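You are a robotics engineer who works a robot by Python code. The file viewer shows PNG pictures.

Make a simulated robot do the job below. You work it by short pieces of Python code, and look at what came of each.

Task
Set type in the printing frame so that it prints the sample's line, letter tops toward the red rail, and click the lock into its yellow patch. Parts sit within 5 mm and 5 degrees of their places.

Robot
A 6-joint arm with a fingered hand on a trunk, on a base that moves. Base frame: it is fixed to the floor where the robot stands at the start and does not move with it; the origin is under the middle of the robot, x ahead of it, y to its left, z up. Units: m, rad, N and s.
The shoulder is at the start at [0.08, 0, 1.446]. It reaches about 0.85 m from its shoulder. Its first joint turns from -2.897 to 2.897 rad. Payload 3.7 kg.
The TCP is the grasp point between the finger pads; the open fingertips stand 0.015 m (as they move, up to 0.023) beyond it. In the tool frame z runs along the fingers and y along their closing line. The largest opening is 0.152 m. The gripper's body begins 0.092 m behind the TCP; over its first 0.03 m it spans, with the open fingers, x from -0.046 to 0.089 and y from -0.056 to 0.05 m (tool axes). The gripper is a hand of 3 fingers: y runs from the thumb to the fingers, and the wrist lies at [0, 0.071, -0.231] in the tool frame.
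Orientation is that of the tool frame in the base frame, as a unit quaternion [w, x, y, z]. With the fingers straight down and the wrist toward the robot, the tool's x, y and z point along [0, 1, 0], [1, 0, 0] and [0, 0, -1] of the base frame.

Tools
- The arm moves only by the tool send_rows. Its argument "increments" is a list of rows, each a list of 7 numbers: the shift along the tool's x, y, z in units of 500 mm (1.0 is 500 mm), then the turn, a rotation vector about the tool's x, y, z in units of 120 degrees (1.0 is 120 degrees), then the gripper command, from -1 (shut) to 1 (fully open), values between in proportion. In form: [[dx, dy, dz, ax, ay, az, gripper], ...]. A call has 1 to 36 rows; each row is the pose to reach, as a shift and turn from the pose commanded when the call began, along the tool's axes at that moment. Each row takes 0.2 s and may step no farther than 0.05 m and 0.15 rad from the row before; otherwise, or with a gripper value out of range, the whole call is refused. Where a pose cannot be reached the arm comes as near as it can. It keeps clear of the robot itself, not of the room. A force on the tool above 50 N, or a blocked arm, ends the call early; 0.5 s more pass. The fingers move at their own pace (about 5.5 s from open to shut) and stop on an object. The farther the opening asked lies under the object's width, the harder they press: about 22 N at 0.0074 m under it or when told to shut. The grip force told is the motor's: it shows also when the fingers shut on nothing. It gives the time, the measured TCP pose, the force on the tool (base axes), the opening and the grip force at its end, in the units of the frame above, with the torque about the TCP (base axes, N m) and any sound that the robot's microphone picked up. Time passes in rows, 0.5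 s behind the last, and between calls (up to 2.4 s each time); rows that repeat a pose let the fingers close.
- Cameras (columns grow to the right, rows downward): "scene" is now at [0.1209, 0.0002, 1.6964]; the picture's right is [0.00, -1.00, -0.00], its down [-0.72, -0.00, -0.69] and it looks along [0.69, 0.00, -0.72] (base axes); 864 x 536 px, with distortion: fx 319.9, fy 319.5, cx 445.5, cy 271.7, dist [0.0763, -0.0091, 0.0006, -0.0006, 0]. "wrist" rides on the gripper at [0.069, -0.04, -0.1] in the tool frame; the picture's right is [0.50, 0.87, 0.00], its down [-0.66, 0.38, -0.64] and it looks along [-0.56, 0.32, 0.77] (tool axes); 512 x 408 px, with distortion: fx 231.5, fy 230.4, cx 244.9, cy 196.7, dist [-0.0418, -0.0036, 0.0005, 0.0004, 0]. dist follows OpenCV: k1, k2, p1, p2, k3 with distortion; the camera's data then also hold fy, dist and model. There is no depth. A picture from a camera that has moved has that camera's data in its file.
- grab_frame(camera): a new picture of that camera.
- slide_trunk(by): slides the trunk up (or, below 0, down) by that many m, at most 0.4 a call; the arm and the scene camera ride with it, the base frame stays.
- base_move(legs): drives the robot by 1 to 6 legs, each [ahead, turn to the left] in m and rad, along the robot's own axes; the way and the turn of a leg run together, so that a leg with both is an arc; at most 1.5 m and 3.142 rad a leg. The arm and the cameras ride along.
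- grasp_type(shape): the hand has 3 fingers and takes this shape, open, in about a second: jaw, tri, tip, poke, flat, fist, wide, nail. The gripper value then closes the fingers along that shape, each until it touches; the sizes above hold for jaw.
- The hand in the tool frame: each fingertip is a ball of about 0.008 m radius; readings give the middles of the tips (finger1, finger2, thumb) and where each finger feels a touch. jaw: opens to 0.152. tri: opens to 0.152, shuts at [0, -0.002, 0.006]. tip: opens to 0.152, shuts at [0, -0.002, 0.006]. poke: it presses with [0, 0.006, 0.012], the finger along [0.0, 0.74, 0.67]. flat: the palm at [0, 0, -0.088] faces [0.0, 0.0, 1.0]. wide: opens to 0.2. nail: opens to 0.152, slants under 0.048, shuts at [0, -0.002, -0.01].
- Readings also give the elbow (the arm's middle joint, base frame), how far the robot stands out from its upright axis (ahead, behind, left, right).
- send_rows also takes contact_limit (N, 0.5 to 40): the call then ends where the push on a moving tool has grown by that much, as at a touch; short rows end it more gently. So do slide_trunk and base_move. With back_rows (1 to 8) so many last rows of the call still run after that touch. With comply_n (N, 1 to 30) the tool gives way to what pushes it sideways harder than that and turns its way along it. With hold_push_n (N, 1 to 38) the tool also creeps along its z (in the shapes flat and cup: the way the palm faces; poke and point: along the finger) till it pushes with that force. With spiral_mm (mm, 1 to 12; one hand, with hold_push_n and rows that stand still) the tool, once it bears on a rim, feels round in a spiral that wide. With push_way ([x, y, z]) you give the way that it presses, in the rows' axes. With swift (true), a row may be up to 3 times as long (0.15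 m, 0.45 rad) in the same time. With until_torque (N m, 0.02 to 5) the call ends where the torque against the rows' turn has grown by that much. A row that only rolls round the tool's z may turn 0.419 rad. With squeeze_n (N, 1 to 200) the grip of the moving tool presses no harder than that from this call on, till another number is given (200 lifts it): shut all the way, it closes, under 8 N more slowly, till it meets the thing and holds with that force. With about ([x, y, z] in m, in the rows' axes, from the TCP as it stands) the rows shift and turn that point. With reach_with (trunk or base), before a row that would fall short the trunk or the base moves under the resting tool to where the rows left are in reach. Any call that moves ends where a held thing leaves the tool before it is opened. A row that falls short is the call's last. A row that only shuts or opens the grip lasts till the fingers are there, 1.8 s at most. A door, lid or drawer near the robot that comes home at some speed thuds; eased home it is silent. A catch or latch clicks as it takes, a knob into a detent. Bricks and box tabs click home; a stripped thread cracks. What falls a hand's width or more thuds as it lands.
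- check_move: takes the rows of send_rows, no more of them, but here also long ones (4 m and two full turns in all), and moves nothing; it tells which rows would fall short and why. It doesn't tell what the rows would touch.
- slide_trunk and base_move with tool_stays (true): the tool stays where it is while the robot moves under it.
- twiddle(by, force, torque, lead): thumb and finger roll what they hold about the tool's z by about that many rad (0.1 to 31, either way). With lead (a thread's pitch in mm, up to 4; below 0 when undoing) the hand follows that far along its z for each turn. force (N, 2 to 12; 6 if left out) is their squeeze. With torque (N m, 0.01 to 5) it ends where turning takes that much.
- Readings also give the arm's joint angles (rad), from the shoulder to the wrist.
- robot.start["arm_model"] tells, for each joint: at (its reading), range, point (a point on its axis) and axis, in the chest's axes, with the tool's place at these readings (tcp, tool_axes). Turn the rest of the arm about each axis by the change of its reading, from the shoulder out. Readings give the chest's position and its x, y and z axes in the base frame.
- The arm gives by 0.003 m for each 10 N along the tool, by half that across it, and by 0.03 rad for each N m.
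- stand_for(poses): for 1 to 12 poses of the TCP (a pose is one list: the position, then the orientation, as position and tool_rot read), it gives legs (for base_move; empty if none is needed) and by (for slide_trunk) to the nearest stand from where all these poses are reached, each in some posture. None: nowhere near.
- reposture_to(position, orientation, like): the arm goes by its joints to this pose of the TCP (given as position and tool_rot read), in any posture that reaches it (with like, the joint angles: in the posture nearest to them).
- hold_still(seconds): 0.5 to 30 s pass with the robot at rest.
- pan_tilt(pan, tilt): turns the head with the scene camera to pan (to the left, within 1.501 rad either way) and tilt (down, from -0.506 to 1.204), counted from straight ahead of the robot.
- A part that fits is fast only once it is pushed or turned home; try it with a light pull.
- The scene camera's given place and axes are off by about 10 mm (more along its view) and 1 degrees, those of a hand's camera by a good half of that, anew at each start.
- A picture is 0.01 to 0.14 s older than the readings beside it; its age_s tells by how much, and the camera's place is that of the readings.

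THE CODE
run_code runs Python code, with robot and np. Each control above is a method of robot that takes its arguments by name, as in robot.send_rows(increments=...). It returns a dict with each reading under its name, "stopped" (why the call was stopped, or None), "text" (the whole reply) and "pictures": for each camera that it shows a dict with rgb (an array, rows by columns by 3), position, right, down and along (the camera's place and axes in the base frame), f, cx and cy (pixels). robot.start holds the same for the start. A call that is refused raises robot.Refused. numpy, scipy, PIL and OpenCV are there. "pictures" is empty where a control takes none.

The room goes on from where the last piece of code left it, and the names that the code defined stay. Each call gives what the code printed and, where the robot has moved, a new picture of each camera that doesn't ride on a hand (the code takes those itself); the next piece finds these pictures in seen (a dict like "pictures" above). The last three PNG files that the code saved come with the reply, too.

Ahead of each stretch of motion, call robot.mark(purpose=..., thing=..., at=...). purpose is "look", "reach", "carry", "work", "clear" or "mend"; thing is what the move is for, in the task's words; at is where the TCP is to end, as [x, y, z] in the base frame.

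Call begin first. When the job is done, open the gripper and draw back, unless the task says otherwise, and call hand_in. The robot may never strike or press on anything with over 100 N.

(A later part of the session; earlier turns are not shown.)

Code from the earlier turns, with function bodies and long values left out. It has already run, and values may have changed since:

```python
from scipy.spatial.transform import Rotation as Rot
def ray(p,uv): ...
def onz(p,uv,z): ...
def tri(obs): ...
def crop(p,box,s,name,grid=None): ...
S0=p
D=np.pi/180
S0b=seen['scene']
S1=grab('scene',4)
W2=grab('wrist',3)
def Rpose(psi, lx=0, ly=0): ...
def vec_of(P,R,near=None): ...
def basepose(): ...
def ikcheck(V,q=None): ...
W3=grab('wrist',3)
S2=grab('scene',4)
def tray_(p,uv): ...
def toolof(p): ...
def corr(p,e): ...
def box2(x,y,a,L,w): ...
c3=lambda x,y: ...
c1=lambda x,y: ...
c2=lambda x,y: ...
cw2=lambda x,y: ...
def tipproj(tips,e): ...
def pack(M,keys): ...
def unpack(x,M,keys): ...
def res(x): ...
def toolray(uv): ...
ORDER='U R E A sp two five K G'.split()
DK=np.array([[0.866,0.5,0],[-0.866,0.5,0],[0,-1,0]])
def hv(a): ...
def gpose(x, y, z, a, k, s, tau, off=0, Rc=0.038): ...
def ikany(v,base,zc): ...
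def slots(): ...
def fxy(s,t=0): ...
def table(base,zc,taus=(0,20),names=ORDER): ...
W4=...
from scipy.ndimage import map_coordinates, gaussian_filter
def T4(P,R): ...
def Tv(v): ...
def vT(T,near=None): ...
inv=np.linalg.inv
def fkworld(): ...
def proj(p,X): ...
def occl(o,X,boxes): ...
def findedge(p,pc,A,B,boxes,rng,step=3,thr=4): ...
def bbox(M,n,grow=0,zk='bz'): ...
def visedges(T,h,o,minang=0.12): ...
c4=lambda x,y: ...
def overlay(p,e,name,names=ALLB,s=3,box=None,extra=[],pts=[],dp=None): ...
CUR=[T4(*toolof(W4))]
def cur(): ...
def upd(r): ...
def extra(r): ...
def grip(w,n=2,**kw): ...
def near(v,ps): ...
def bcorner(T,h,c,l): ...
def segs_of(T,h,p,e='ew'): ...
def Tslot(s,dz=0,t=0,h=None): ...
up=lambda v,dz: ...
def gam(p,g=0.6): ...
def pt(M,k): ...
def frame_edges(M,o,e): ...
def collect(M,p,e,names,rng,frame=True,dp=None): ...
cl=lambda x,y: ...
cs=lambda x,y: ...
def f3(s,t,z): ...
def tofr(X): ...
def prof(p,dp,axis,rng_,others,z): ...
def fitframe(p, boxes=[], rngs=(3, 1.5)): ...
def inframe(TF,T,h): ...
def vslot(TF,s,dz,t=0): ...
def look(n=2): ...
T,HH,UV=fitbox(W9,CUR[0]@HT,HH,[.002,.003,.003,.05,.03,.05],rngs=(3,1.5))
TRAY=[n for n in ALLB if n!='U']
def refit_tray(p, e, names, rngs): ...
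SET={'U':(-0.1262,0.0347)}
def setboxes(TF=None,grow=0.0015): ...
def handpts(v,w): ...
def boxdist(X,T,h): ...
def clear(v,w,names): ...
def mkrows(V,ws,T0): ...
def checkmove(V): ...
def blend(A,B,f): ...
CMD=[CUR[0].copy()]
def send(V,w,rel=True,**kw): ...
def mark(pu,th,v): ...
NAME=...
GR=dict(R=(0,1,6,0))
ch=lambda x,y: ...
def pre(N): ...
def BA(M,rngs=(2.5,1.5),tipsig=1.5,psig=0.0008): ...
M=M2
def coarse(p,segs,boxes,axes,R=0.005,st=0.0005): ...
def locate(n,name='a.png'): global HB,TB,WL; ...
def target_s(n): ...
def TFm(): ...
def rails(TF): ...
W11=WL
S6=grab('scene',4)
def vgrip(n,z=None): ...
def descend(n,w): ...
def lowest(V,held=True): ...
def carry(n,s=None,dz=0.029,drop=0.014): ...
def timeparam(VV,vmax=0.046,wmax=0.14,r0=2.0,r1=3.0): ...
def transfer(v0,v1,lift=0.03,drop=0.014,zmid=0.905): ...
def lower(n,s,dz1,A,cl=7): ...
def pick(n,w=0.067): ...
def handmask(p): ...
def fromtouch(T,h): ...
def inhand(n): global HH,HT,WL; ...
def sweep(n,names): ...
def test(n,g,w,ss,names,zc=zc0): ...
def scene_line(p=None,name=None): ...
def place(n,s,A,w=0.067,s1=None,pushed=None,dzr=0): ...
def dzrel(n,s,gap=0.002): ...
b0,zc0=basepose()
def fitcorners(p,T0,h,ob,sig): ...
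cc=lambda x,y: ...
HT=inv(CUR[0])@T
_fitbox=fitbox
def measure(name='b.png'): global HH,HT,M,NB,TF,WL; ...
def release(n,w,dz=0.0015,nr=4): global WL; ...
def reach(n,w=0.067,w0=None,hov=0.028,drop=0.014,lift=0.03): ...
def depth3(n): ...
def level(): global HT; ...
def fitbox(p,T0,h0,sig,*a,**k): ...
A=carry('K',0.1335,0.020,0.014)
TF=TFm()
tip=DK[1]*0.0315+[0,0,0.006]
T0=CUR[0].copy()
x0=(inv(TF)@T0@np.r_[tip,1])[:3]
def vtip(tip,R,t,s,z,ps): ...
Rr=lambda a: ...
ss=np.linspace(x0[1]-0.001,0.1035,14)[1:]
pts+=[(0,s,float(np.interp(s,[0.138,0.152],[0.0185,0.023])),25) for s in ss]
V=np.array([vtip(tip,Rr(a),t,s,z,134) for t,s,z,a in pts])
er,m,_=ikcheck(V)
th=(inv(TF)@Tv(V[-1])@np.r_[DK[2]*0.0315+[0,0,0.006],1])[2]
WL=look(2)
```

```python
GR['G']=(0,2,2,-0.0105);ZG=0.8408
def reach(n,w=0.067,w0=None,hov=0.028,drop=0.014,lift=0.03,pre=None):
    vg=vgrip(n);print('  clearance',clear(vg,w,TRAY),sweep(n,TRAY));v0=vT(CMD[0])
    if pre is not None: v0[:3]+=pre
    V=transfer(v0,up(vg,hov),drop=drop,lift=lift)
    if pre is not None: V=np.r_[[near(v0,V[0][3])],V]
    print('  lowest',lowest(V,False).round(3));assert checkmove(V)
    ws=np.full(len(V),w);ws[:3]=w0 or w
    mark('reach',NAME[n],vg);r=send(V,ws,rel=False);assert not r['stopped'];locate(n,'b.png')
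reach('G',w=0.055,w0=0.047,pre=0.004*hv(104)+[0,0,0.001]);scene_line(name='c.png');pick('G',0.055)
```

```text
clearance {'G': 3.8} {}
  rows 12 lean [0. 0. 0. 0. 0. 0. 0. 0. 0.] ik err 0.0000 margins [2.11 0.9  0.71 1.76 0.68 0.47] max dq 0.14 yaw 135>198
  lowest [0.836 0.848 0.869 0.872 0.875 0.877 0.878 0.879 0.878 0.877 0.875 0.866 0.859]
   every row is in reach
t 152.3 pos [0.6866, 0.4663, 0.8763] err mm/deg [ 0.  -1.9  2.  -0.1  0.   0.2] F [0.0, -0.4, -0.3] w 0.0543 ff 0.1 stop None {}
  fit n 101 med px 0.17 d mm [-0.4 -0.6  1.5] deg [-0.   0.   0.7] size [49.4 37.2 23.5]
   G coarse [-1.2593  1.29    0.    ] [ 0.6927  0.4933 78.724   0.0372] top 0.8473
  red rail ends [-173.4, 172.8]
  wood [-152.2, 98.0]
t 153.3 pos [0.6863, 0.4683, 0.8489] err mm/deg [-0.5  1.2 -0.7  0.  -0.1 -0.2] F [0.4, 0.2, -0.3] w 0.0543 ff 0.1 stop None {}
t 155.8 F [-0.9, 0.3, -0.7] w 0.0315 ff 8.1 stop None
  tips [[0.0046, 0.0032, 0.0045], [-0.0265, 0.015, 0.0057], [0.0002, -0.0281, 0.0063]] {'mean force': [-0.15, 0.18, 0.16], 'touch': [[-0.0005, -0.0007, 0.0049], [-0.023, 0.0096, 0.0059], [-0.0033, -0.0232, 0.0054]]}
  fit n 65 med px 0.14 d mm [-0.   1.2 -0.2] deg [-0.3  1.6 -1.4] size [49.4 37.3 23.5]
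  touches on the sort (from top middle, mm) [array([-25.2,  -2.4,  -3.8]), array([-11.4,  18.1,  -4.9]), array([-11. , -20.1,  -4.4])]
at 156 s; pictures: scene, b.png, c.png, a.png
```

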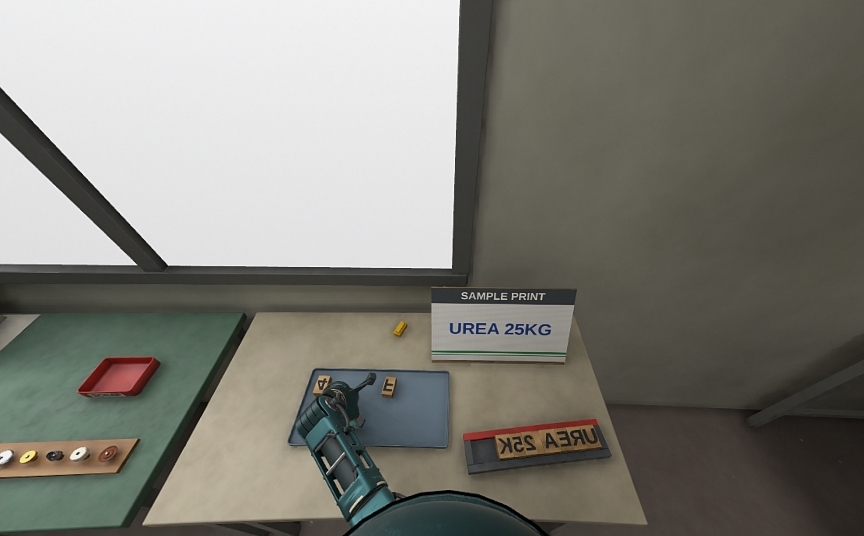

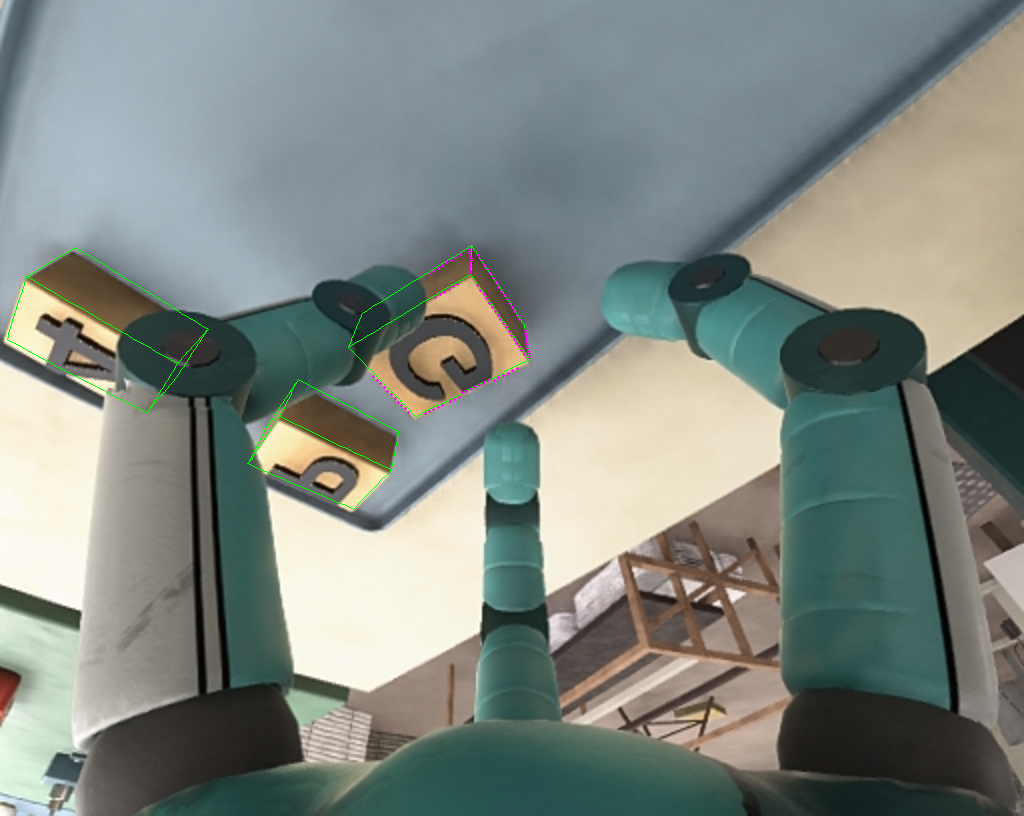

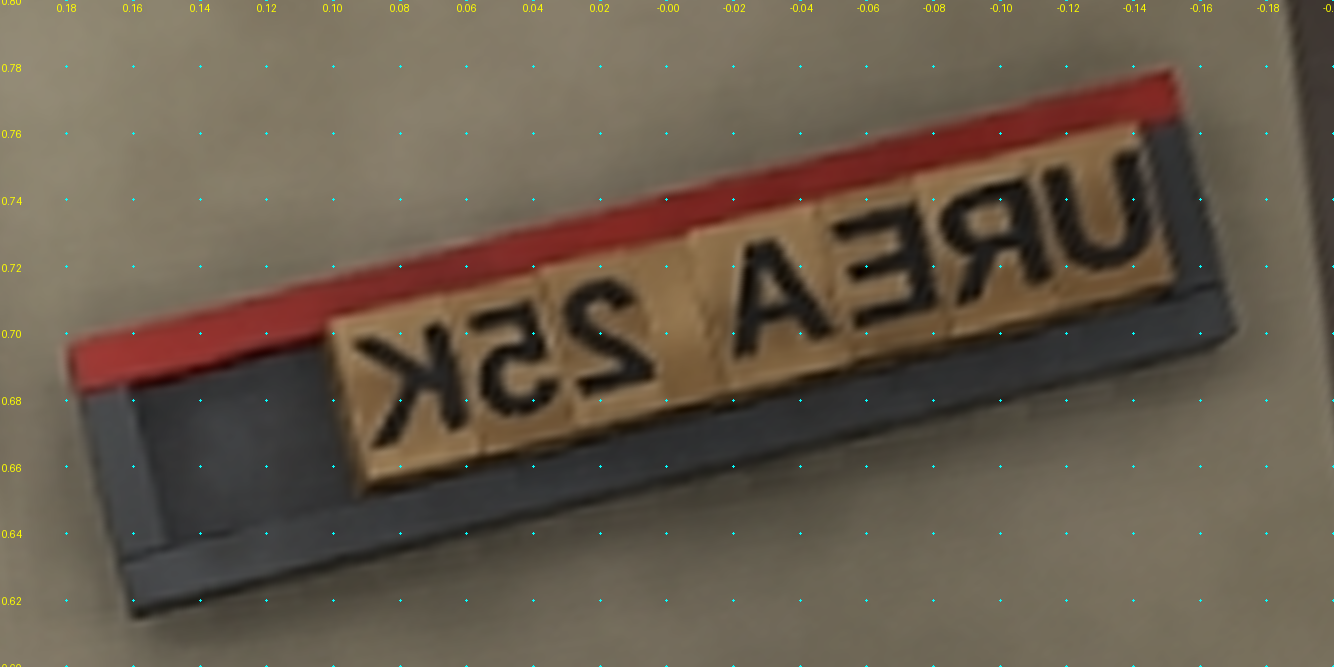

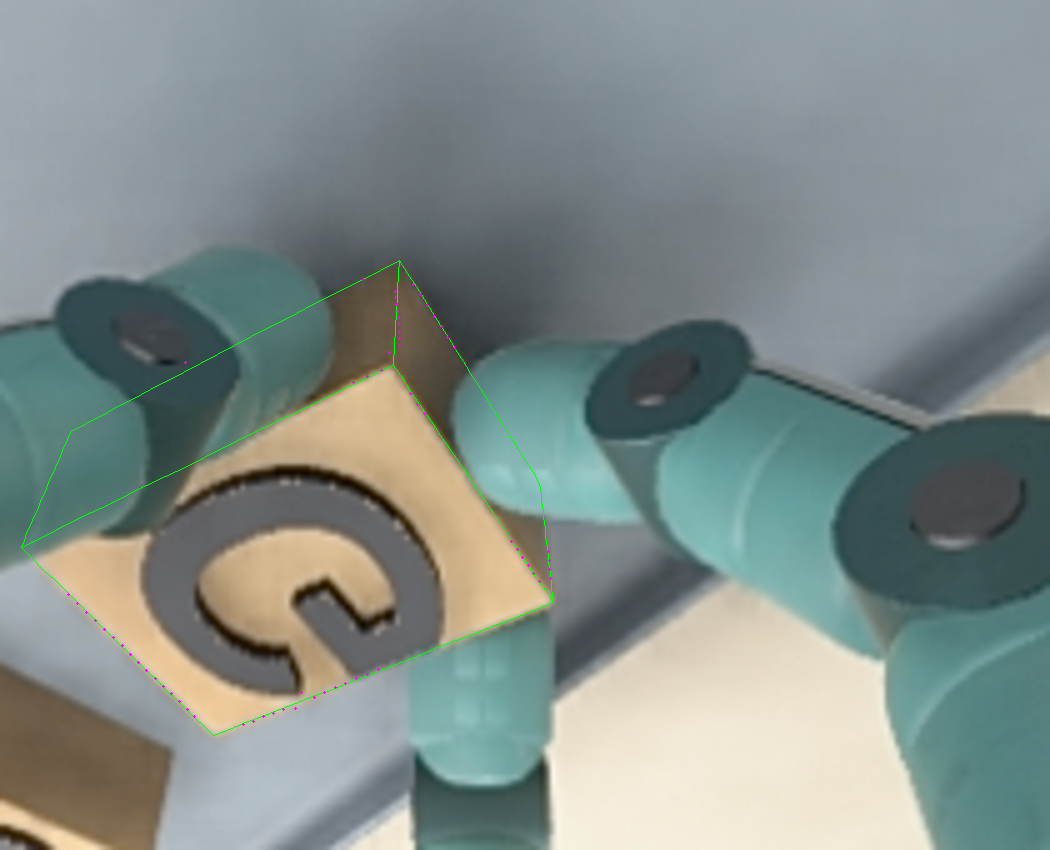

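```python
level();TRAY.remove('G');M['G'][3]=0.0375
e=-0.152
for n in ORDER[:-1]: w=SET[n][1];SET[n]=(e+w/2,w);e+=w+0.00015
print(e)
A=carry('G',0.136,0.020,0.014)
if abs(A[0,3])<0.003 and abs(A[1,3]-0.136)<0.003: place('G',0.136,A,w=0.049,dzr=0.002)
```

```text
fit n 57 med px 0.16 d mm [ 0.2  0.4 -0.6] deg [-0.1  0.2 -0.4] size [49.4 37.3 23.5]
0.09639999999999999
  rows 12 lean [0. 0. 0. 0. 0. 0. 0. 0. 0.] ik err 0.0000 margins [2.11 0.89 0.55 2.37 0.69 0.47] max dq 0.16 yaw 198>135
  lowest [0.833 0.862 0.874 0.882 0.887 0.889 0.889 0.885 0.879 0.871 0.858 0.851]
   every row is in reach
t 158.7 pos [0.6464, 0.1247, 0.8788] err mm/deg [ 1.8 -0.3  1.6  0.1  0.   0.1] F [0.8, -0.4, -0.7] w 0.0312 ff 10.4 stop None {'touch': [[-0.0004, -0.0009, 0.0053], [-0.0231, 0.0086, 0.0061], [-0.0034, -0.024, 0.0062]]}
  fit n 52 med px 0.23 d mm [ 0.3  0.5 -0.9] deg [2.2 0.1 1.4] size [49.4 37.3 23.5]
  frame n 42 med 0.03 [-0.26 -0.06 -0.01 -0.04]
  frame coarse [-1.  -0.2  0. ]
  in frame: t 2.6 s 135.2 bottom 20.7 ypr [1.4 0.2 2.3] faces 116.6 153.9
  fit n 73 med px 0.12 d mm [-0.1 -0.3  0. ] deg [-0. -0. -0.] size [49.7 35.4 23.6]
  in frame: t -0.1 s 79.7 bottom 0.0 ypr [-0. -0. -0.] faces 62.0 97.4
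  dz 0.0045
t 160.1 pos [0.6429, 0.1248, 0.8607] err mm/deg [-0.5  0.8 -1.7  0.  -0.1 -0.3] F [0.6, 0.4, -1.0] w 0.0314 ff 9.8 stop None {'touch': [[-0.0016, -0.0005, 0.004], [-0.0227, 0.0101, 0.0052], [-0.0037, -0.0234, 0.0061]]}
  fit n 52 med px 0.14 d mm [ 1.3  1.3 -1.4] deg [-0.4  0.2  0.1] size [49.4 37.3 23.5]
  frame n 139 med 0.11 [-0.03  1.44  0.05 -0.64]
  frame coarse [-1.5 -0.4  0. ]
  in frame: t 1.6 s 137.2 bottom 2.1 ypr [ 0.1 -0.1 -0.6] faces 118.6 155.9
  fit n 58 med px 0.13 d mm [-0.1 -0.1 -0.1] deg [-0.   0.  -0.1] size [49.7 35.4 23.6]
  in frame: t -0.1 s 78.9 bottom -0.1 ypr [-0.1  0.  -0. ] faces 61.2 96.6
t 162.1 pos [0.6429, 0.1255, 0.8635] err mm/deg [ 0.3 -1.2 -0.  -0.   0.  -0. ] F [-0.5, -0.1, 0.6] w 0.0499 ff 0.0 stop None {}
at 162 s; pictures: scene, b.png, c.png
```

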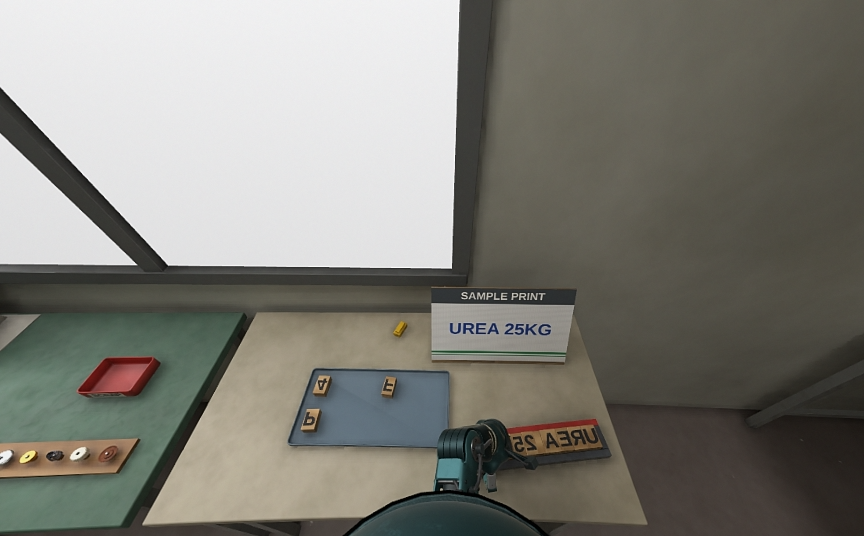

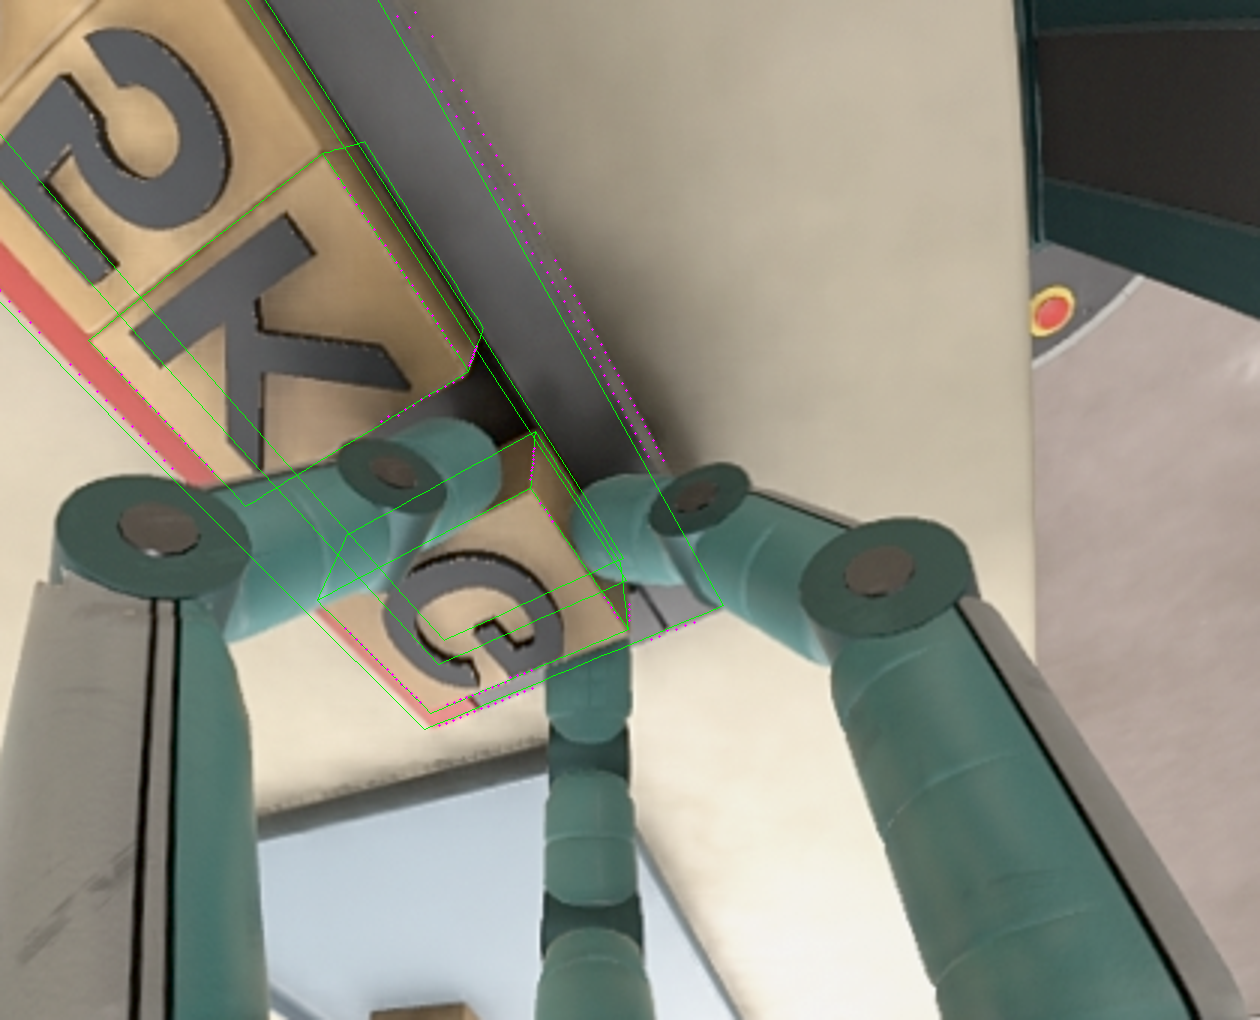

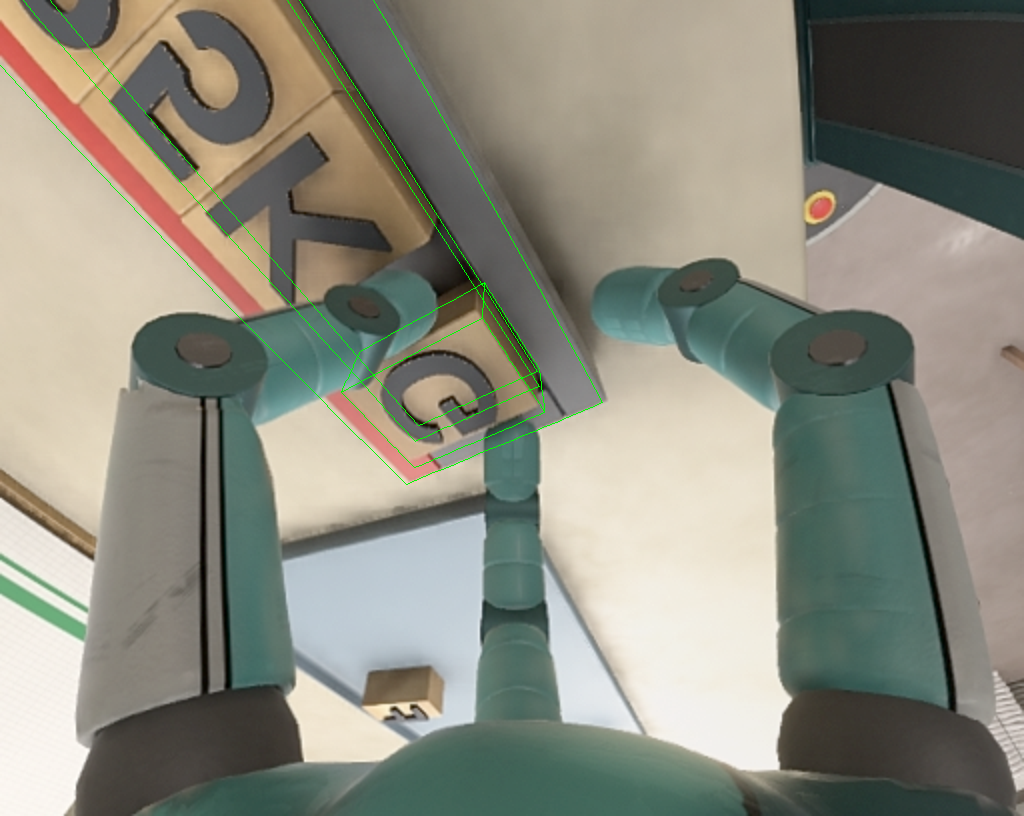

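```python
TF=TFm();wP=0.076;tip=DK[2]*(wP/2+0.008)+[0,0,0.006]
RP=Rot.from_rotvec(7*D*hv(M['fr'][2])).as_matrix()@Rpose(M['fr'][2]+90)
vh=vtip(tip,RP,0,-0.166,0.043,104)
print([((inv(TF)@Tv(vh)@np.r_[DK[k]*(wP/2+0.008)+[0,0,0.006],1])[:3]*1e3).round(1) for k in range(3)],ikany(up(vh,-0.022),b0,zc0))
V=transfer(vT(CMD[0]),vh,zmid=0.90,drop=0.012);print(lowest(V,False).round(3));assert checkmove(V)
ws=np.full(len(V),wP);ws[:2]=0.049
mark('reach','the line of type',vtip(tip,RP,0,-0.166,0.023,104));r=send(V,ws,rel=False)
WL=look(3);TF,UV2=fitframe(WL,setboxes(),rngs=(4,2.5,1.5));sb=setboxes(TF);Tn,hn=setboxes(TF,0)[0]
Tn,hn,UV=fitbox(WL,Tn,hn,[.001,.002,.0002,.001,.001,.01],rngs=(4,2.5,1.5),boxes=sb[1:]+rails(TF),sh=(1e-6,1e-5,1e-6));NB=inframe(TF,Tn,hn)
overlay(gam(WL,0.7),'ew','a.png',names=[],extra=segs_of(Tn,hn,WL),pts=np.r_[UV,UV2],s=3)
```

```text
[array([-39.8, -97.5,  51.4]), array([ 39.8, -97.5,  51.4]), array([   0., -166.,   43.])] (array([ 0.7734,  0.4047,  0.    ,  1.0646, -0.3959, -1.0293, -2.3595]), np.float64(1.229546522627794e-11))
  rows 10 lean [0. 0. 0. 0. 0. 0. 0. 0. 0.] ik err 0.0000 margins [2.09 0.89 0.61 2.3  0.79 0.5 ] max dq 0.16 yaw 134>104
[0.854 0.875 0.879 0.881 0.881 0.881 0.879 0.877 0.87  0.863]
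   every row is in reach
t 164.6 pos [0.7314, -0.1155, 0.8842] err mm/deg [ 0.3  2.1 -1.5  0.   0.1  0. ] F [0.8, -0.3, 0.0] w 0.0756 ff 0.0 stop None {}
  frame n 104 med 0.05 [-1.47  0.74 -0.02 -0.13]
  fit n 66 med px 0.25 d mm [ 0.4  1.3 -0.7] deg [ 0.   0.  -0.6] size [49.7 34.7 23.6]
  in frame: t 0.4 s -133.3 bottom -0.7 ypr [-0.6  0.   0. ] faces -150.7 -116.0
at 165 s; pictures: scene, a.png
```

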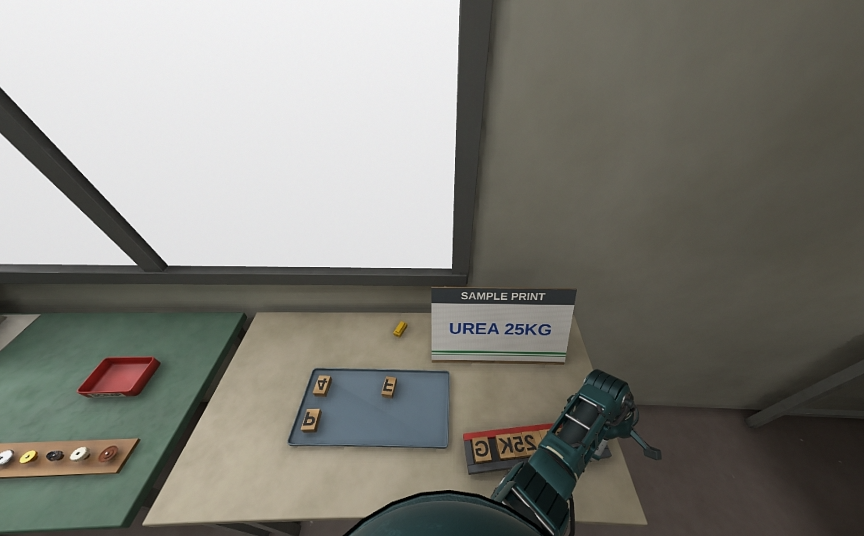

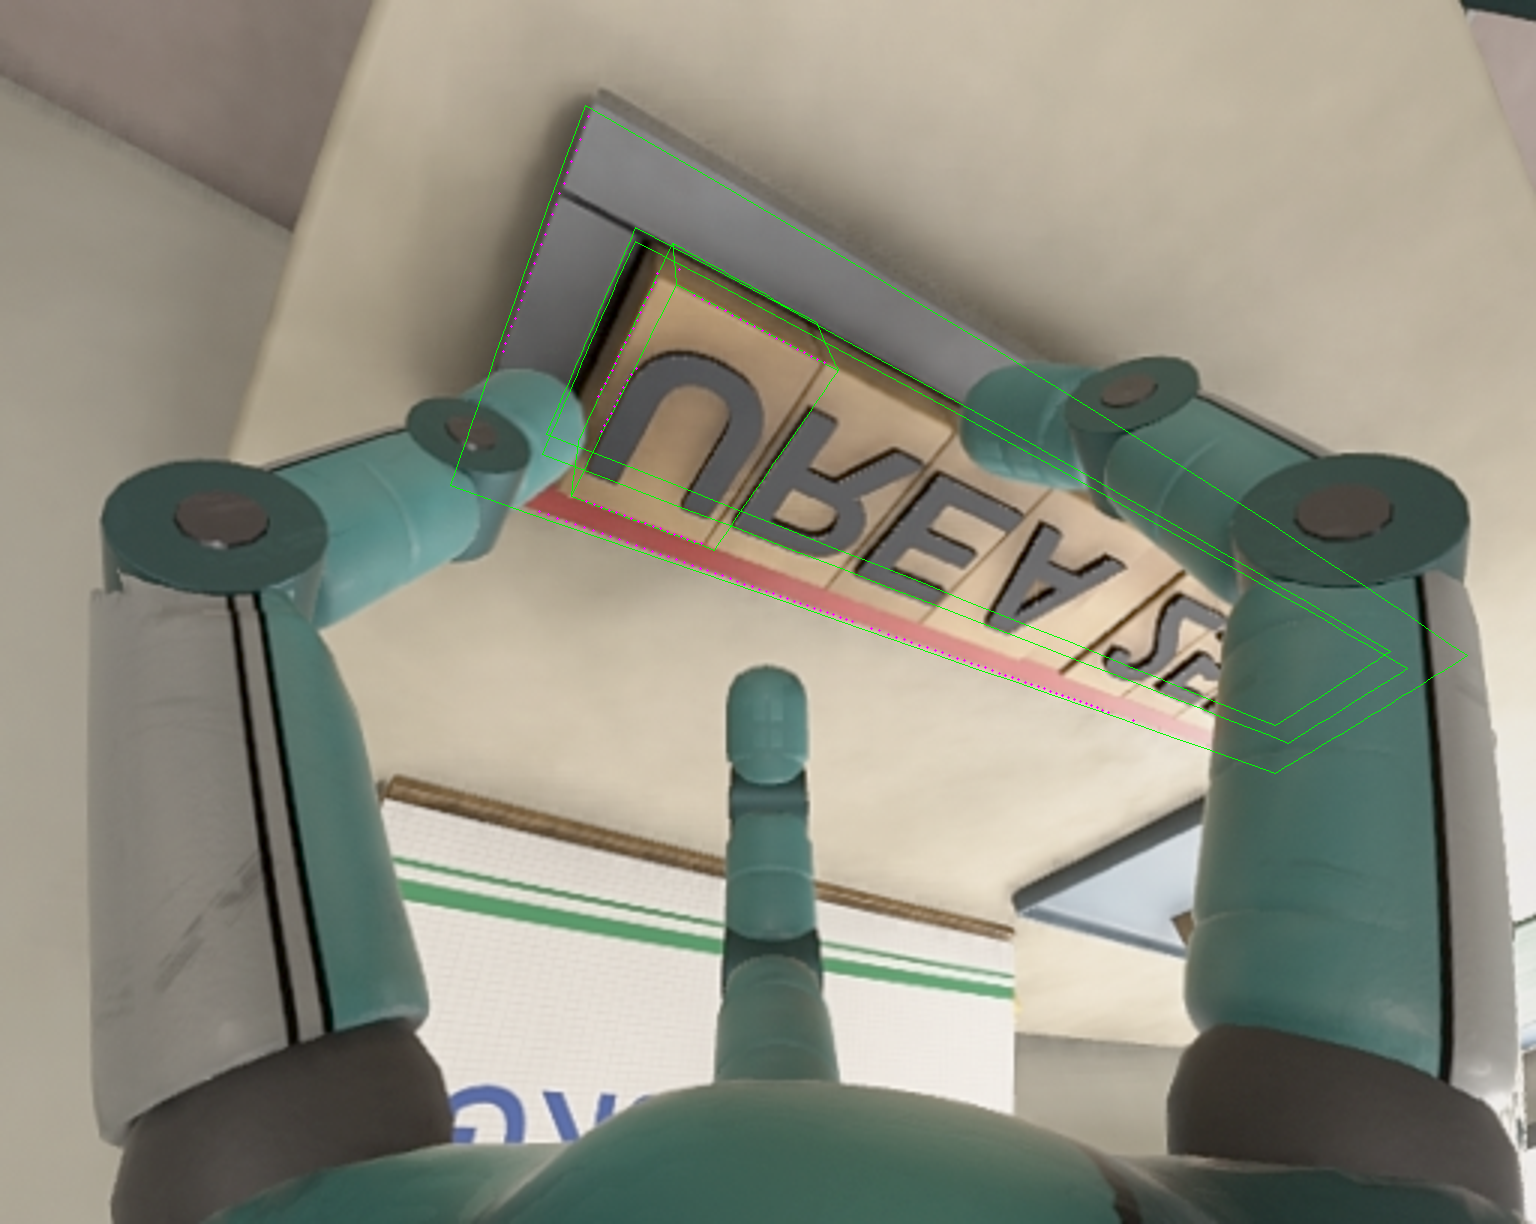

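```python
pts=[(-0.166,0.038),(-0.166,0.033),(-0.1655,0.028),(-0.164,0.0238),(-0.160,0.023),(-0.1555,0.023),(-0.151,0.0222),(-0.1465,0.021),(-0.1425,0.020),(-0.1395,0.020),(-0.1378,0.020)]
V=np.array([vtip(tip,RP,0,s,z,104) for s,z in pts]);mark('work','the line of type, pushed up to G',V[-1])
r=send(V,wP,contact_limit=6)
e=-0.1305
for n in ORDER: w=SET[n][1];SET[n]=(e+w/2,w);e+=w+0.00015
WL=look(3);TF,UV2=fitframe(WL,setboxes(),rngs=(4,2.5,1.5))
overlay(gam(WL,0.7),'ew','a.png',names=[],extra=segs_of(*setboxes(TF,0)[0],WL),pts=UV2,s=3)
S8=scene_line(name='b.png')
```

```text
t 167.0 pos [0.7235, -0.0914, 0.865] err mm/deg [ 1.4 -2.9 -0.3 -0.   0.  -0.1] F [0.3, -1.1, -0.5] w 0.076 ff 0.1 stop None {'touch': [None, None, [-0.0001, -0.0386, 0.0074]]}
  frame n 273 med 0.09 [-0.19  0.05 -0.05 -1.29]
  red rail ends [-28.6, 173.2]
  wood [34.6, 156.2]
at 167 s; pictures: scene, a.png, b.png
```

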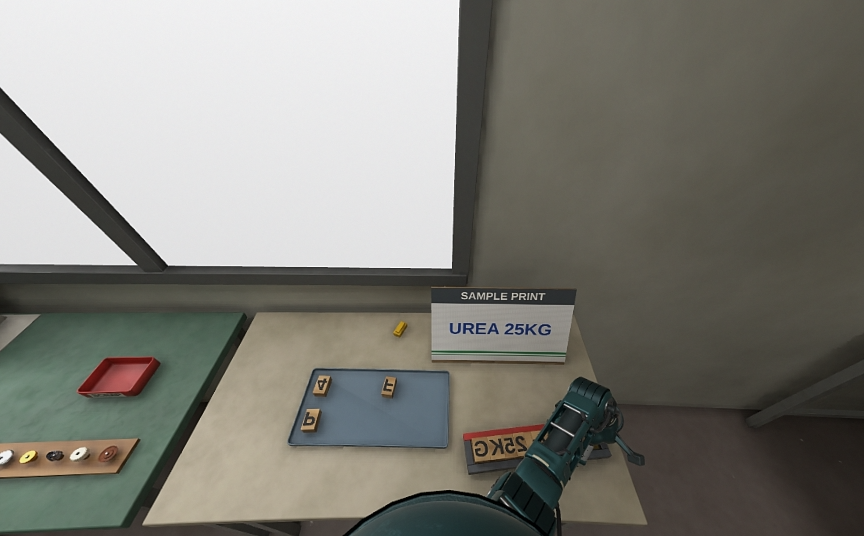

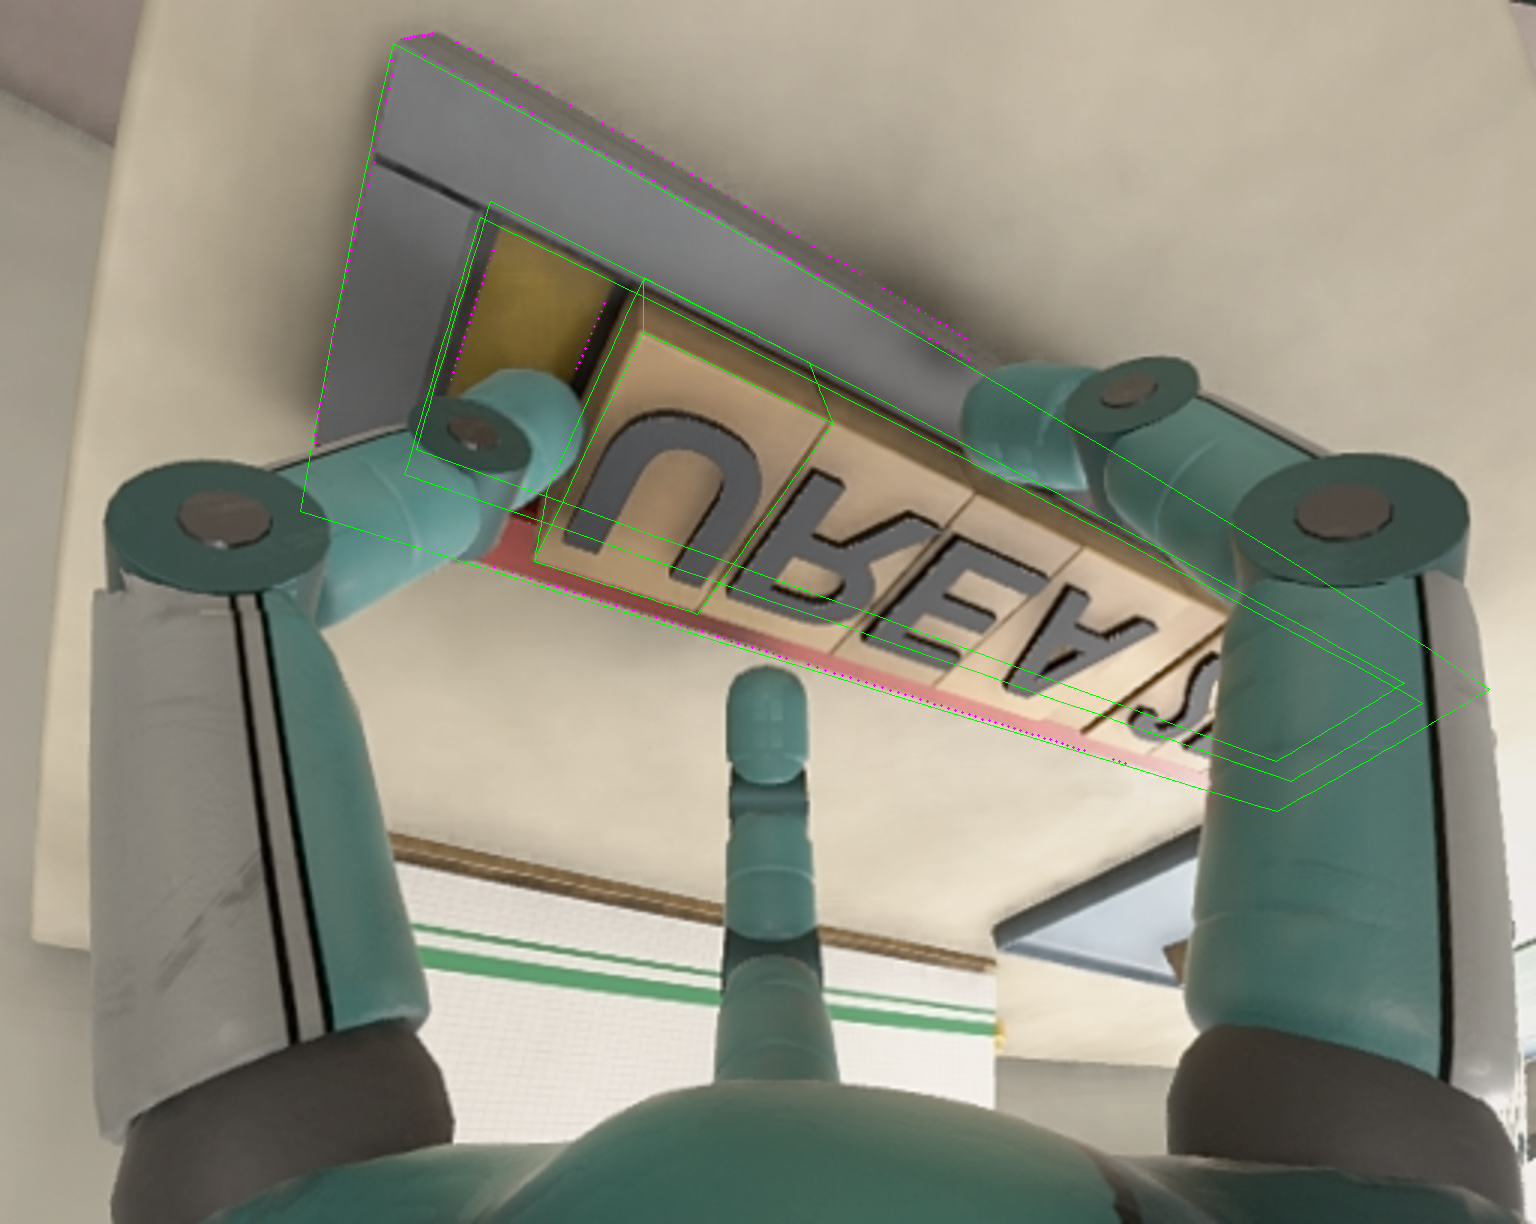

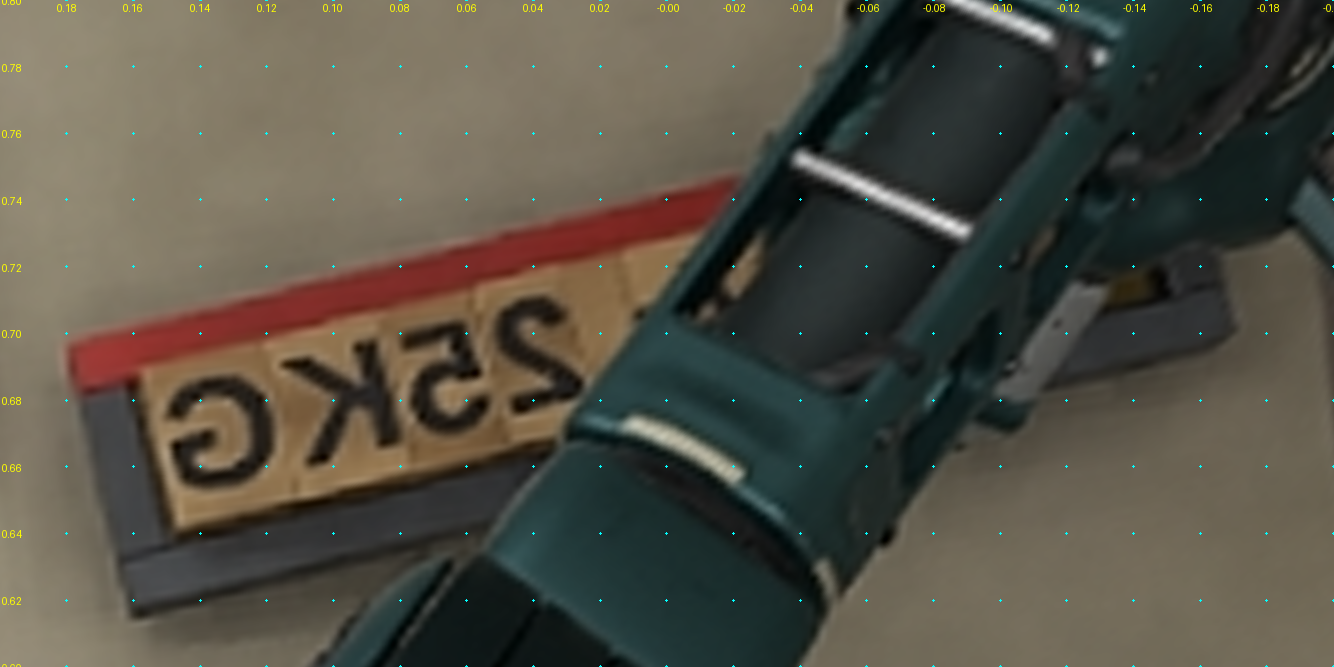

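```python
C=lambda p,e='es':corr(p,M[e])
def tri_tool(obs):
    A=np.zeros((3,3));b=np.zeros(3);rs=[]
    for p,w,uv in obs:
        o,d=ray(C(p),uv);P,R=toolof(w);o=R.T@(o-P);d=R.T@d;Mx=np.eye(3)-np.outer(d,d);A+=Mx;b+=Mx@o;rs.append((o,Mx))
    X=np.linalg.solve(A,b);return X,[np.linalg.norm(m@(X-o)).round(4) for o,m in rs]
print('stalk',tri_tool([(S1,W2,(727,464.5)),(S6,W11,(352,339)),(S2,W3,(554.5,455)),(S8,WL,(636,458))]))
crop(S0,(340,180,500,300),7,'a.png',10);crop(S1,(400,240,620,420),6,'b.png',10)
for n,a,b in (('win outer',(397.5,211),(466,281)),('glass',(381,203),(452,264.5)),('sign TL',(362,214),(431,283.5)),('sign TR',(478.5,209),(578,285.5)),('sign BL',(370.5,282),(431,359)),('sign BR',(478,275),(566,361))): print(n,tri([(C(S0),a),(C(S1),b)]))
print('wall foot',onz(C(S2),(610,402.5),0),onz(C(S2),(750,407.5),0))
```

```text
stalk (array([ 0.0773, -0.0456, -0.1168]), [np.float64(0.0007), np.float64(0.0036), np.float64(0.0041), np.float64(0.002)])
win outer (array([1.0563, 0.2007, 1.0109]), [np.float64(0.010069036882101067), np.float64(0.01006903688210102)])
glass (array([1.1001, 0.2562, 1.0199]), [np.float64(0.0008087106512812188), np.float64(0.0008087106512813387)])
sign TL (array([0.9981, 0.3016, 1.0438]), [np.float64(0.0010101290260681592), np.float64(0.0010101290260683413)])
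sign TR (array([ 1.0445, -0.0934,  1.0425]), [np.float64(0.00030894365821215985), np.float64(0.00030894365821222214)])
sign BL (array([0.8964, 0.2917, 0.8135]), [np.float64(0.00036385213795671074), np.float64(0.0003638521379568779)])
sign BR (array([ 0.9399, -0.1067,  0.8199]), [np.float64(0.001295083361481053), np.float64(0.0012950833614812807)])
wall foot [ 1.2096 -0.5796  0.    ] [ 1.294  -1.2527  0.    ]
at 167 s; pictures: a.png, b.png
```

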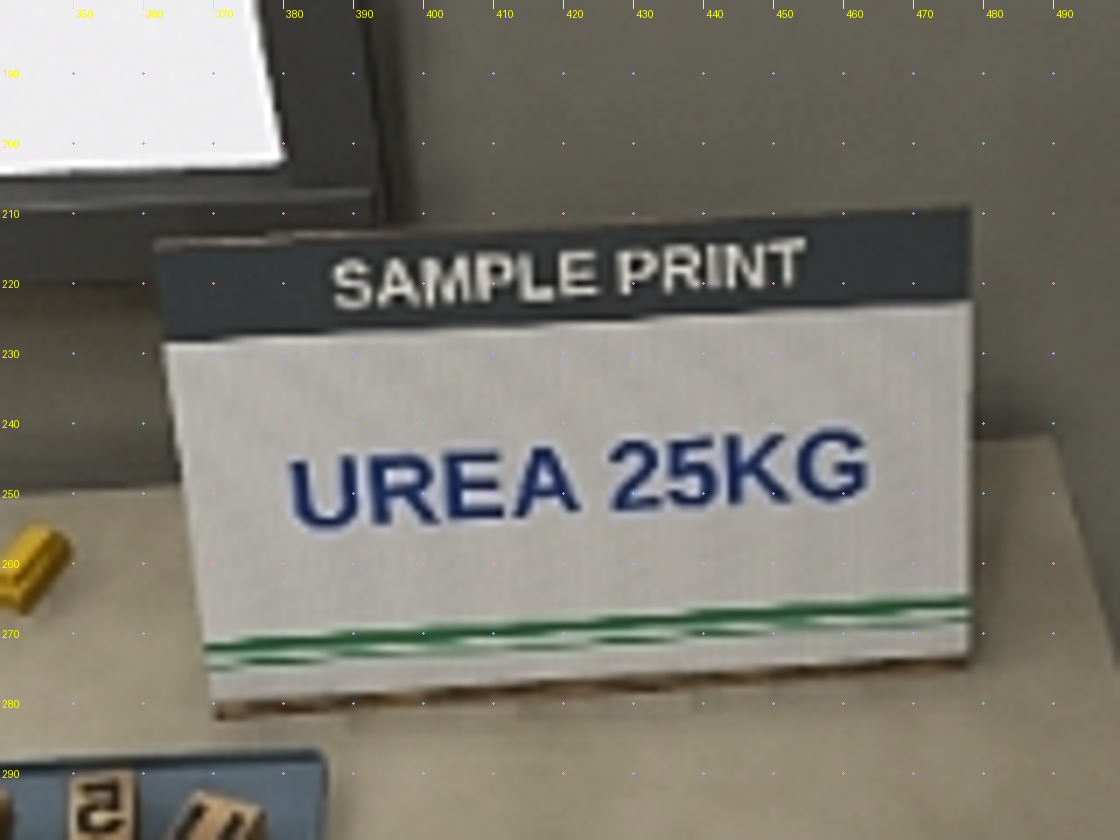

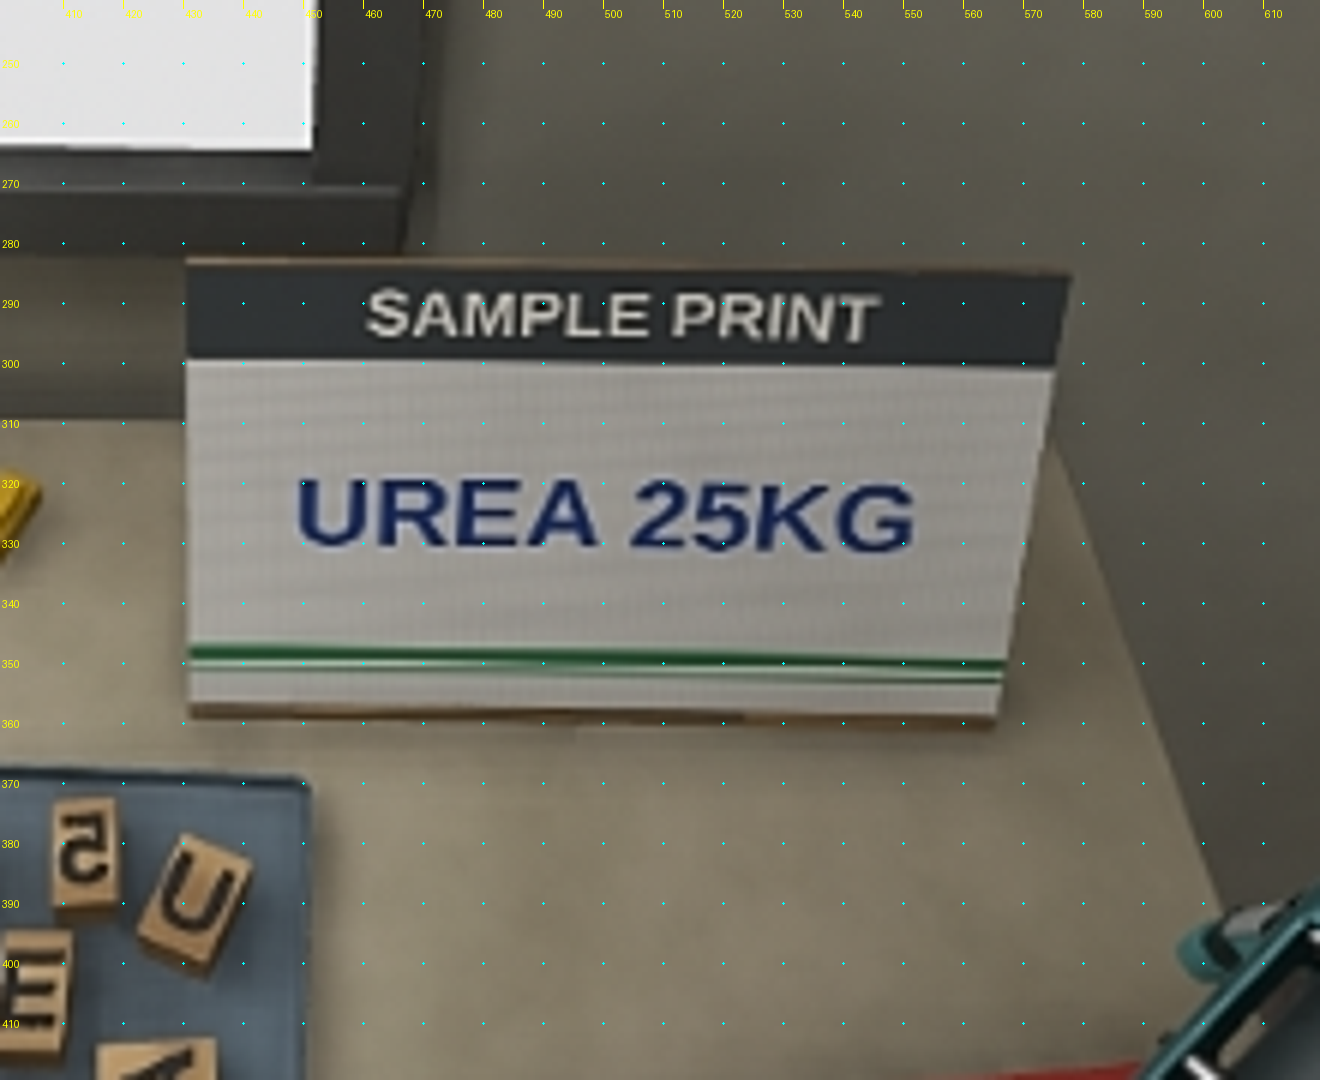

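```python
for n,a,b in (('frame front top',(392.6,206.4),(466.9,270.9)),('glass',(380.5,202.7),(451.5,264.5))): print(n,tri([(C(S0),a),(C(S1),b)]))
# the frame's long edges as lines, from both stands
def plane(p,a,b):
    o,d1=ray(p,a);_,d2=ray(p,b);n=np.cross(d1,d2);return n/np.linalg.norm(n),o
g0=gaussian_filter(((S0['rgb'].astype(float)+S0b['rgb'])/2).mean(2),(0,1));g1=gaussian_filter(S1['rgb'].astype(float).mean(2),(0,2))
for u in (250,350): print(u,[(v,int(g0[v,u])) for v in range(203,232)])
for u in (300,420): print(u,[(v,int(g1[v,u])) for v in range(261,290)])
crop(W4,(295,262,360,317),14,'a.png',10)
crop(W3,(262,290,302,325),20,'b.png',10)
```

```text
frame front top (array([1.0748, 0.2099, 1.0247]), [np.float64(0.0010692505066912333), np.float64(0.0010692505066911382)])
glass (array([1.0969, 0.2572, 1.0232]), [np.float64(0.0005638157060418272), np.float64(0.0005638157060416085)])
250 [(203, 236), (204, 236), (205, 236), (206, 240), (207, 254), (208, 51), (209, 68), (210, 76), (211, 75), (212, 85), (213, 85), (214, 57), (215, 61), (216, 61), (217, 60), (218, 59), (219, 59), (220, 58), (221, 58), (222, 59), (223, 58), (224, 58), (225, 74), (226, 75), (227, 76), (228, 75), (229, 79), (230, 82), (231, 84)]
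350 [(203, 252), (204, 131), (205, 56), (206, 70), (207, 71), (208, 75), (209, 96), (210, 51), (211, 53), (212, 53), (213, 53), (214, 53), (215, 54), (216, 54), (217, 54), (218, 53), (219, 54), (220, 42), (221, 50), (222, 53), (223, 54), (224, 55), (225, 60), (226, 64), (227, 68), (228, 68), (229, 70), (230, 73), (231, 74)]
300 [(261, 227), (262, 248), (263, 57), (264, 59), (265, 65), (266, 68), (267, 71), (268, 74), (269, 76), (270, 92), (271, 53), (272, 55), (273, 56), (274, 55), (275, 54), (276, 54), (277, 54), (278, 54), (279, 53), (280, 52), (281, 64), (282, 77), (283, 77), (284, 77), (285, 77), (286, 78), (287, 79), (288, 81), (289, 83)]
420 [(261, 225), (262, 226), (263, 238), (264, 161), (265, 46), (266, 60), (267, 64), (268, 66), (269, 69), (270, 70), (271, 82), (272, 52), (273, 46), (274, 47), (275, 47), (276, 48), (277, 47), (278, 47), (279, 47), (280, 47), (281, 46), (282, 49), (283, 58), (284, 59), (285, 61), (286, 61), (287, 62), (288, 64), (289, 64)]
at 167 s; pictures: a.png, b.png
```

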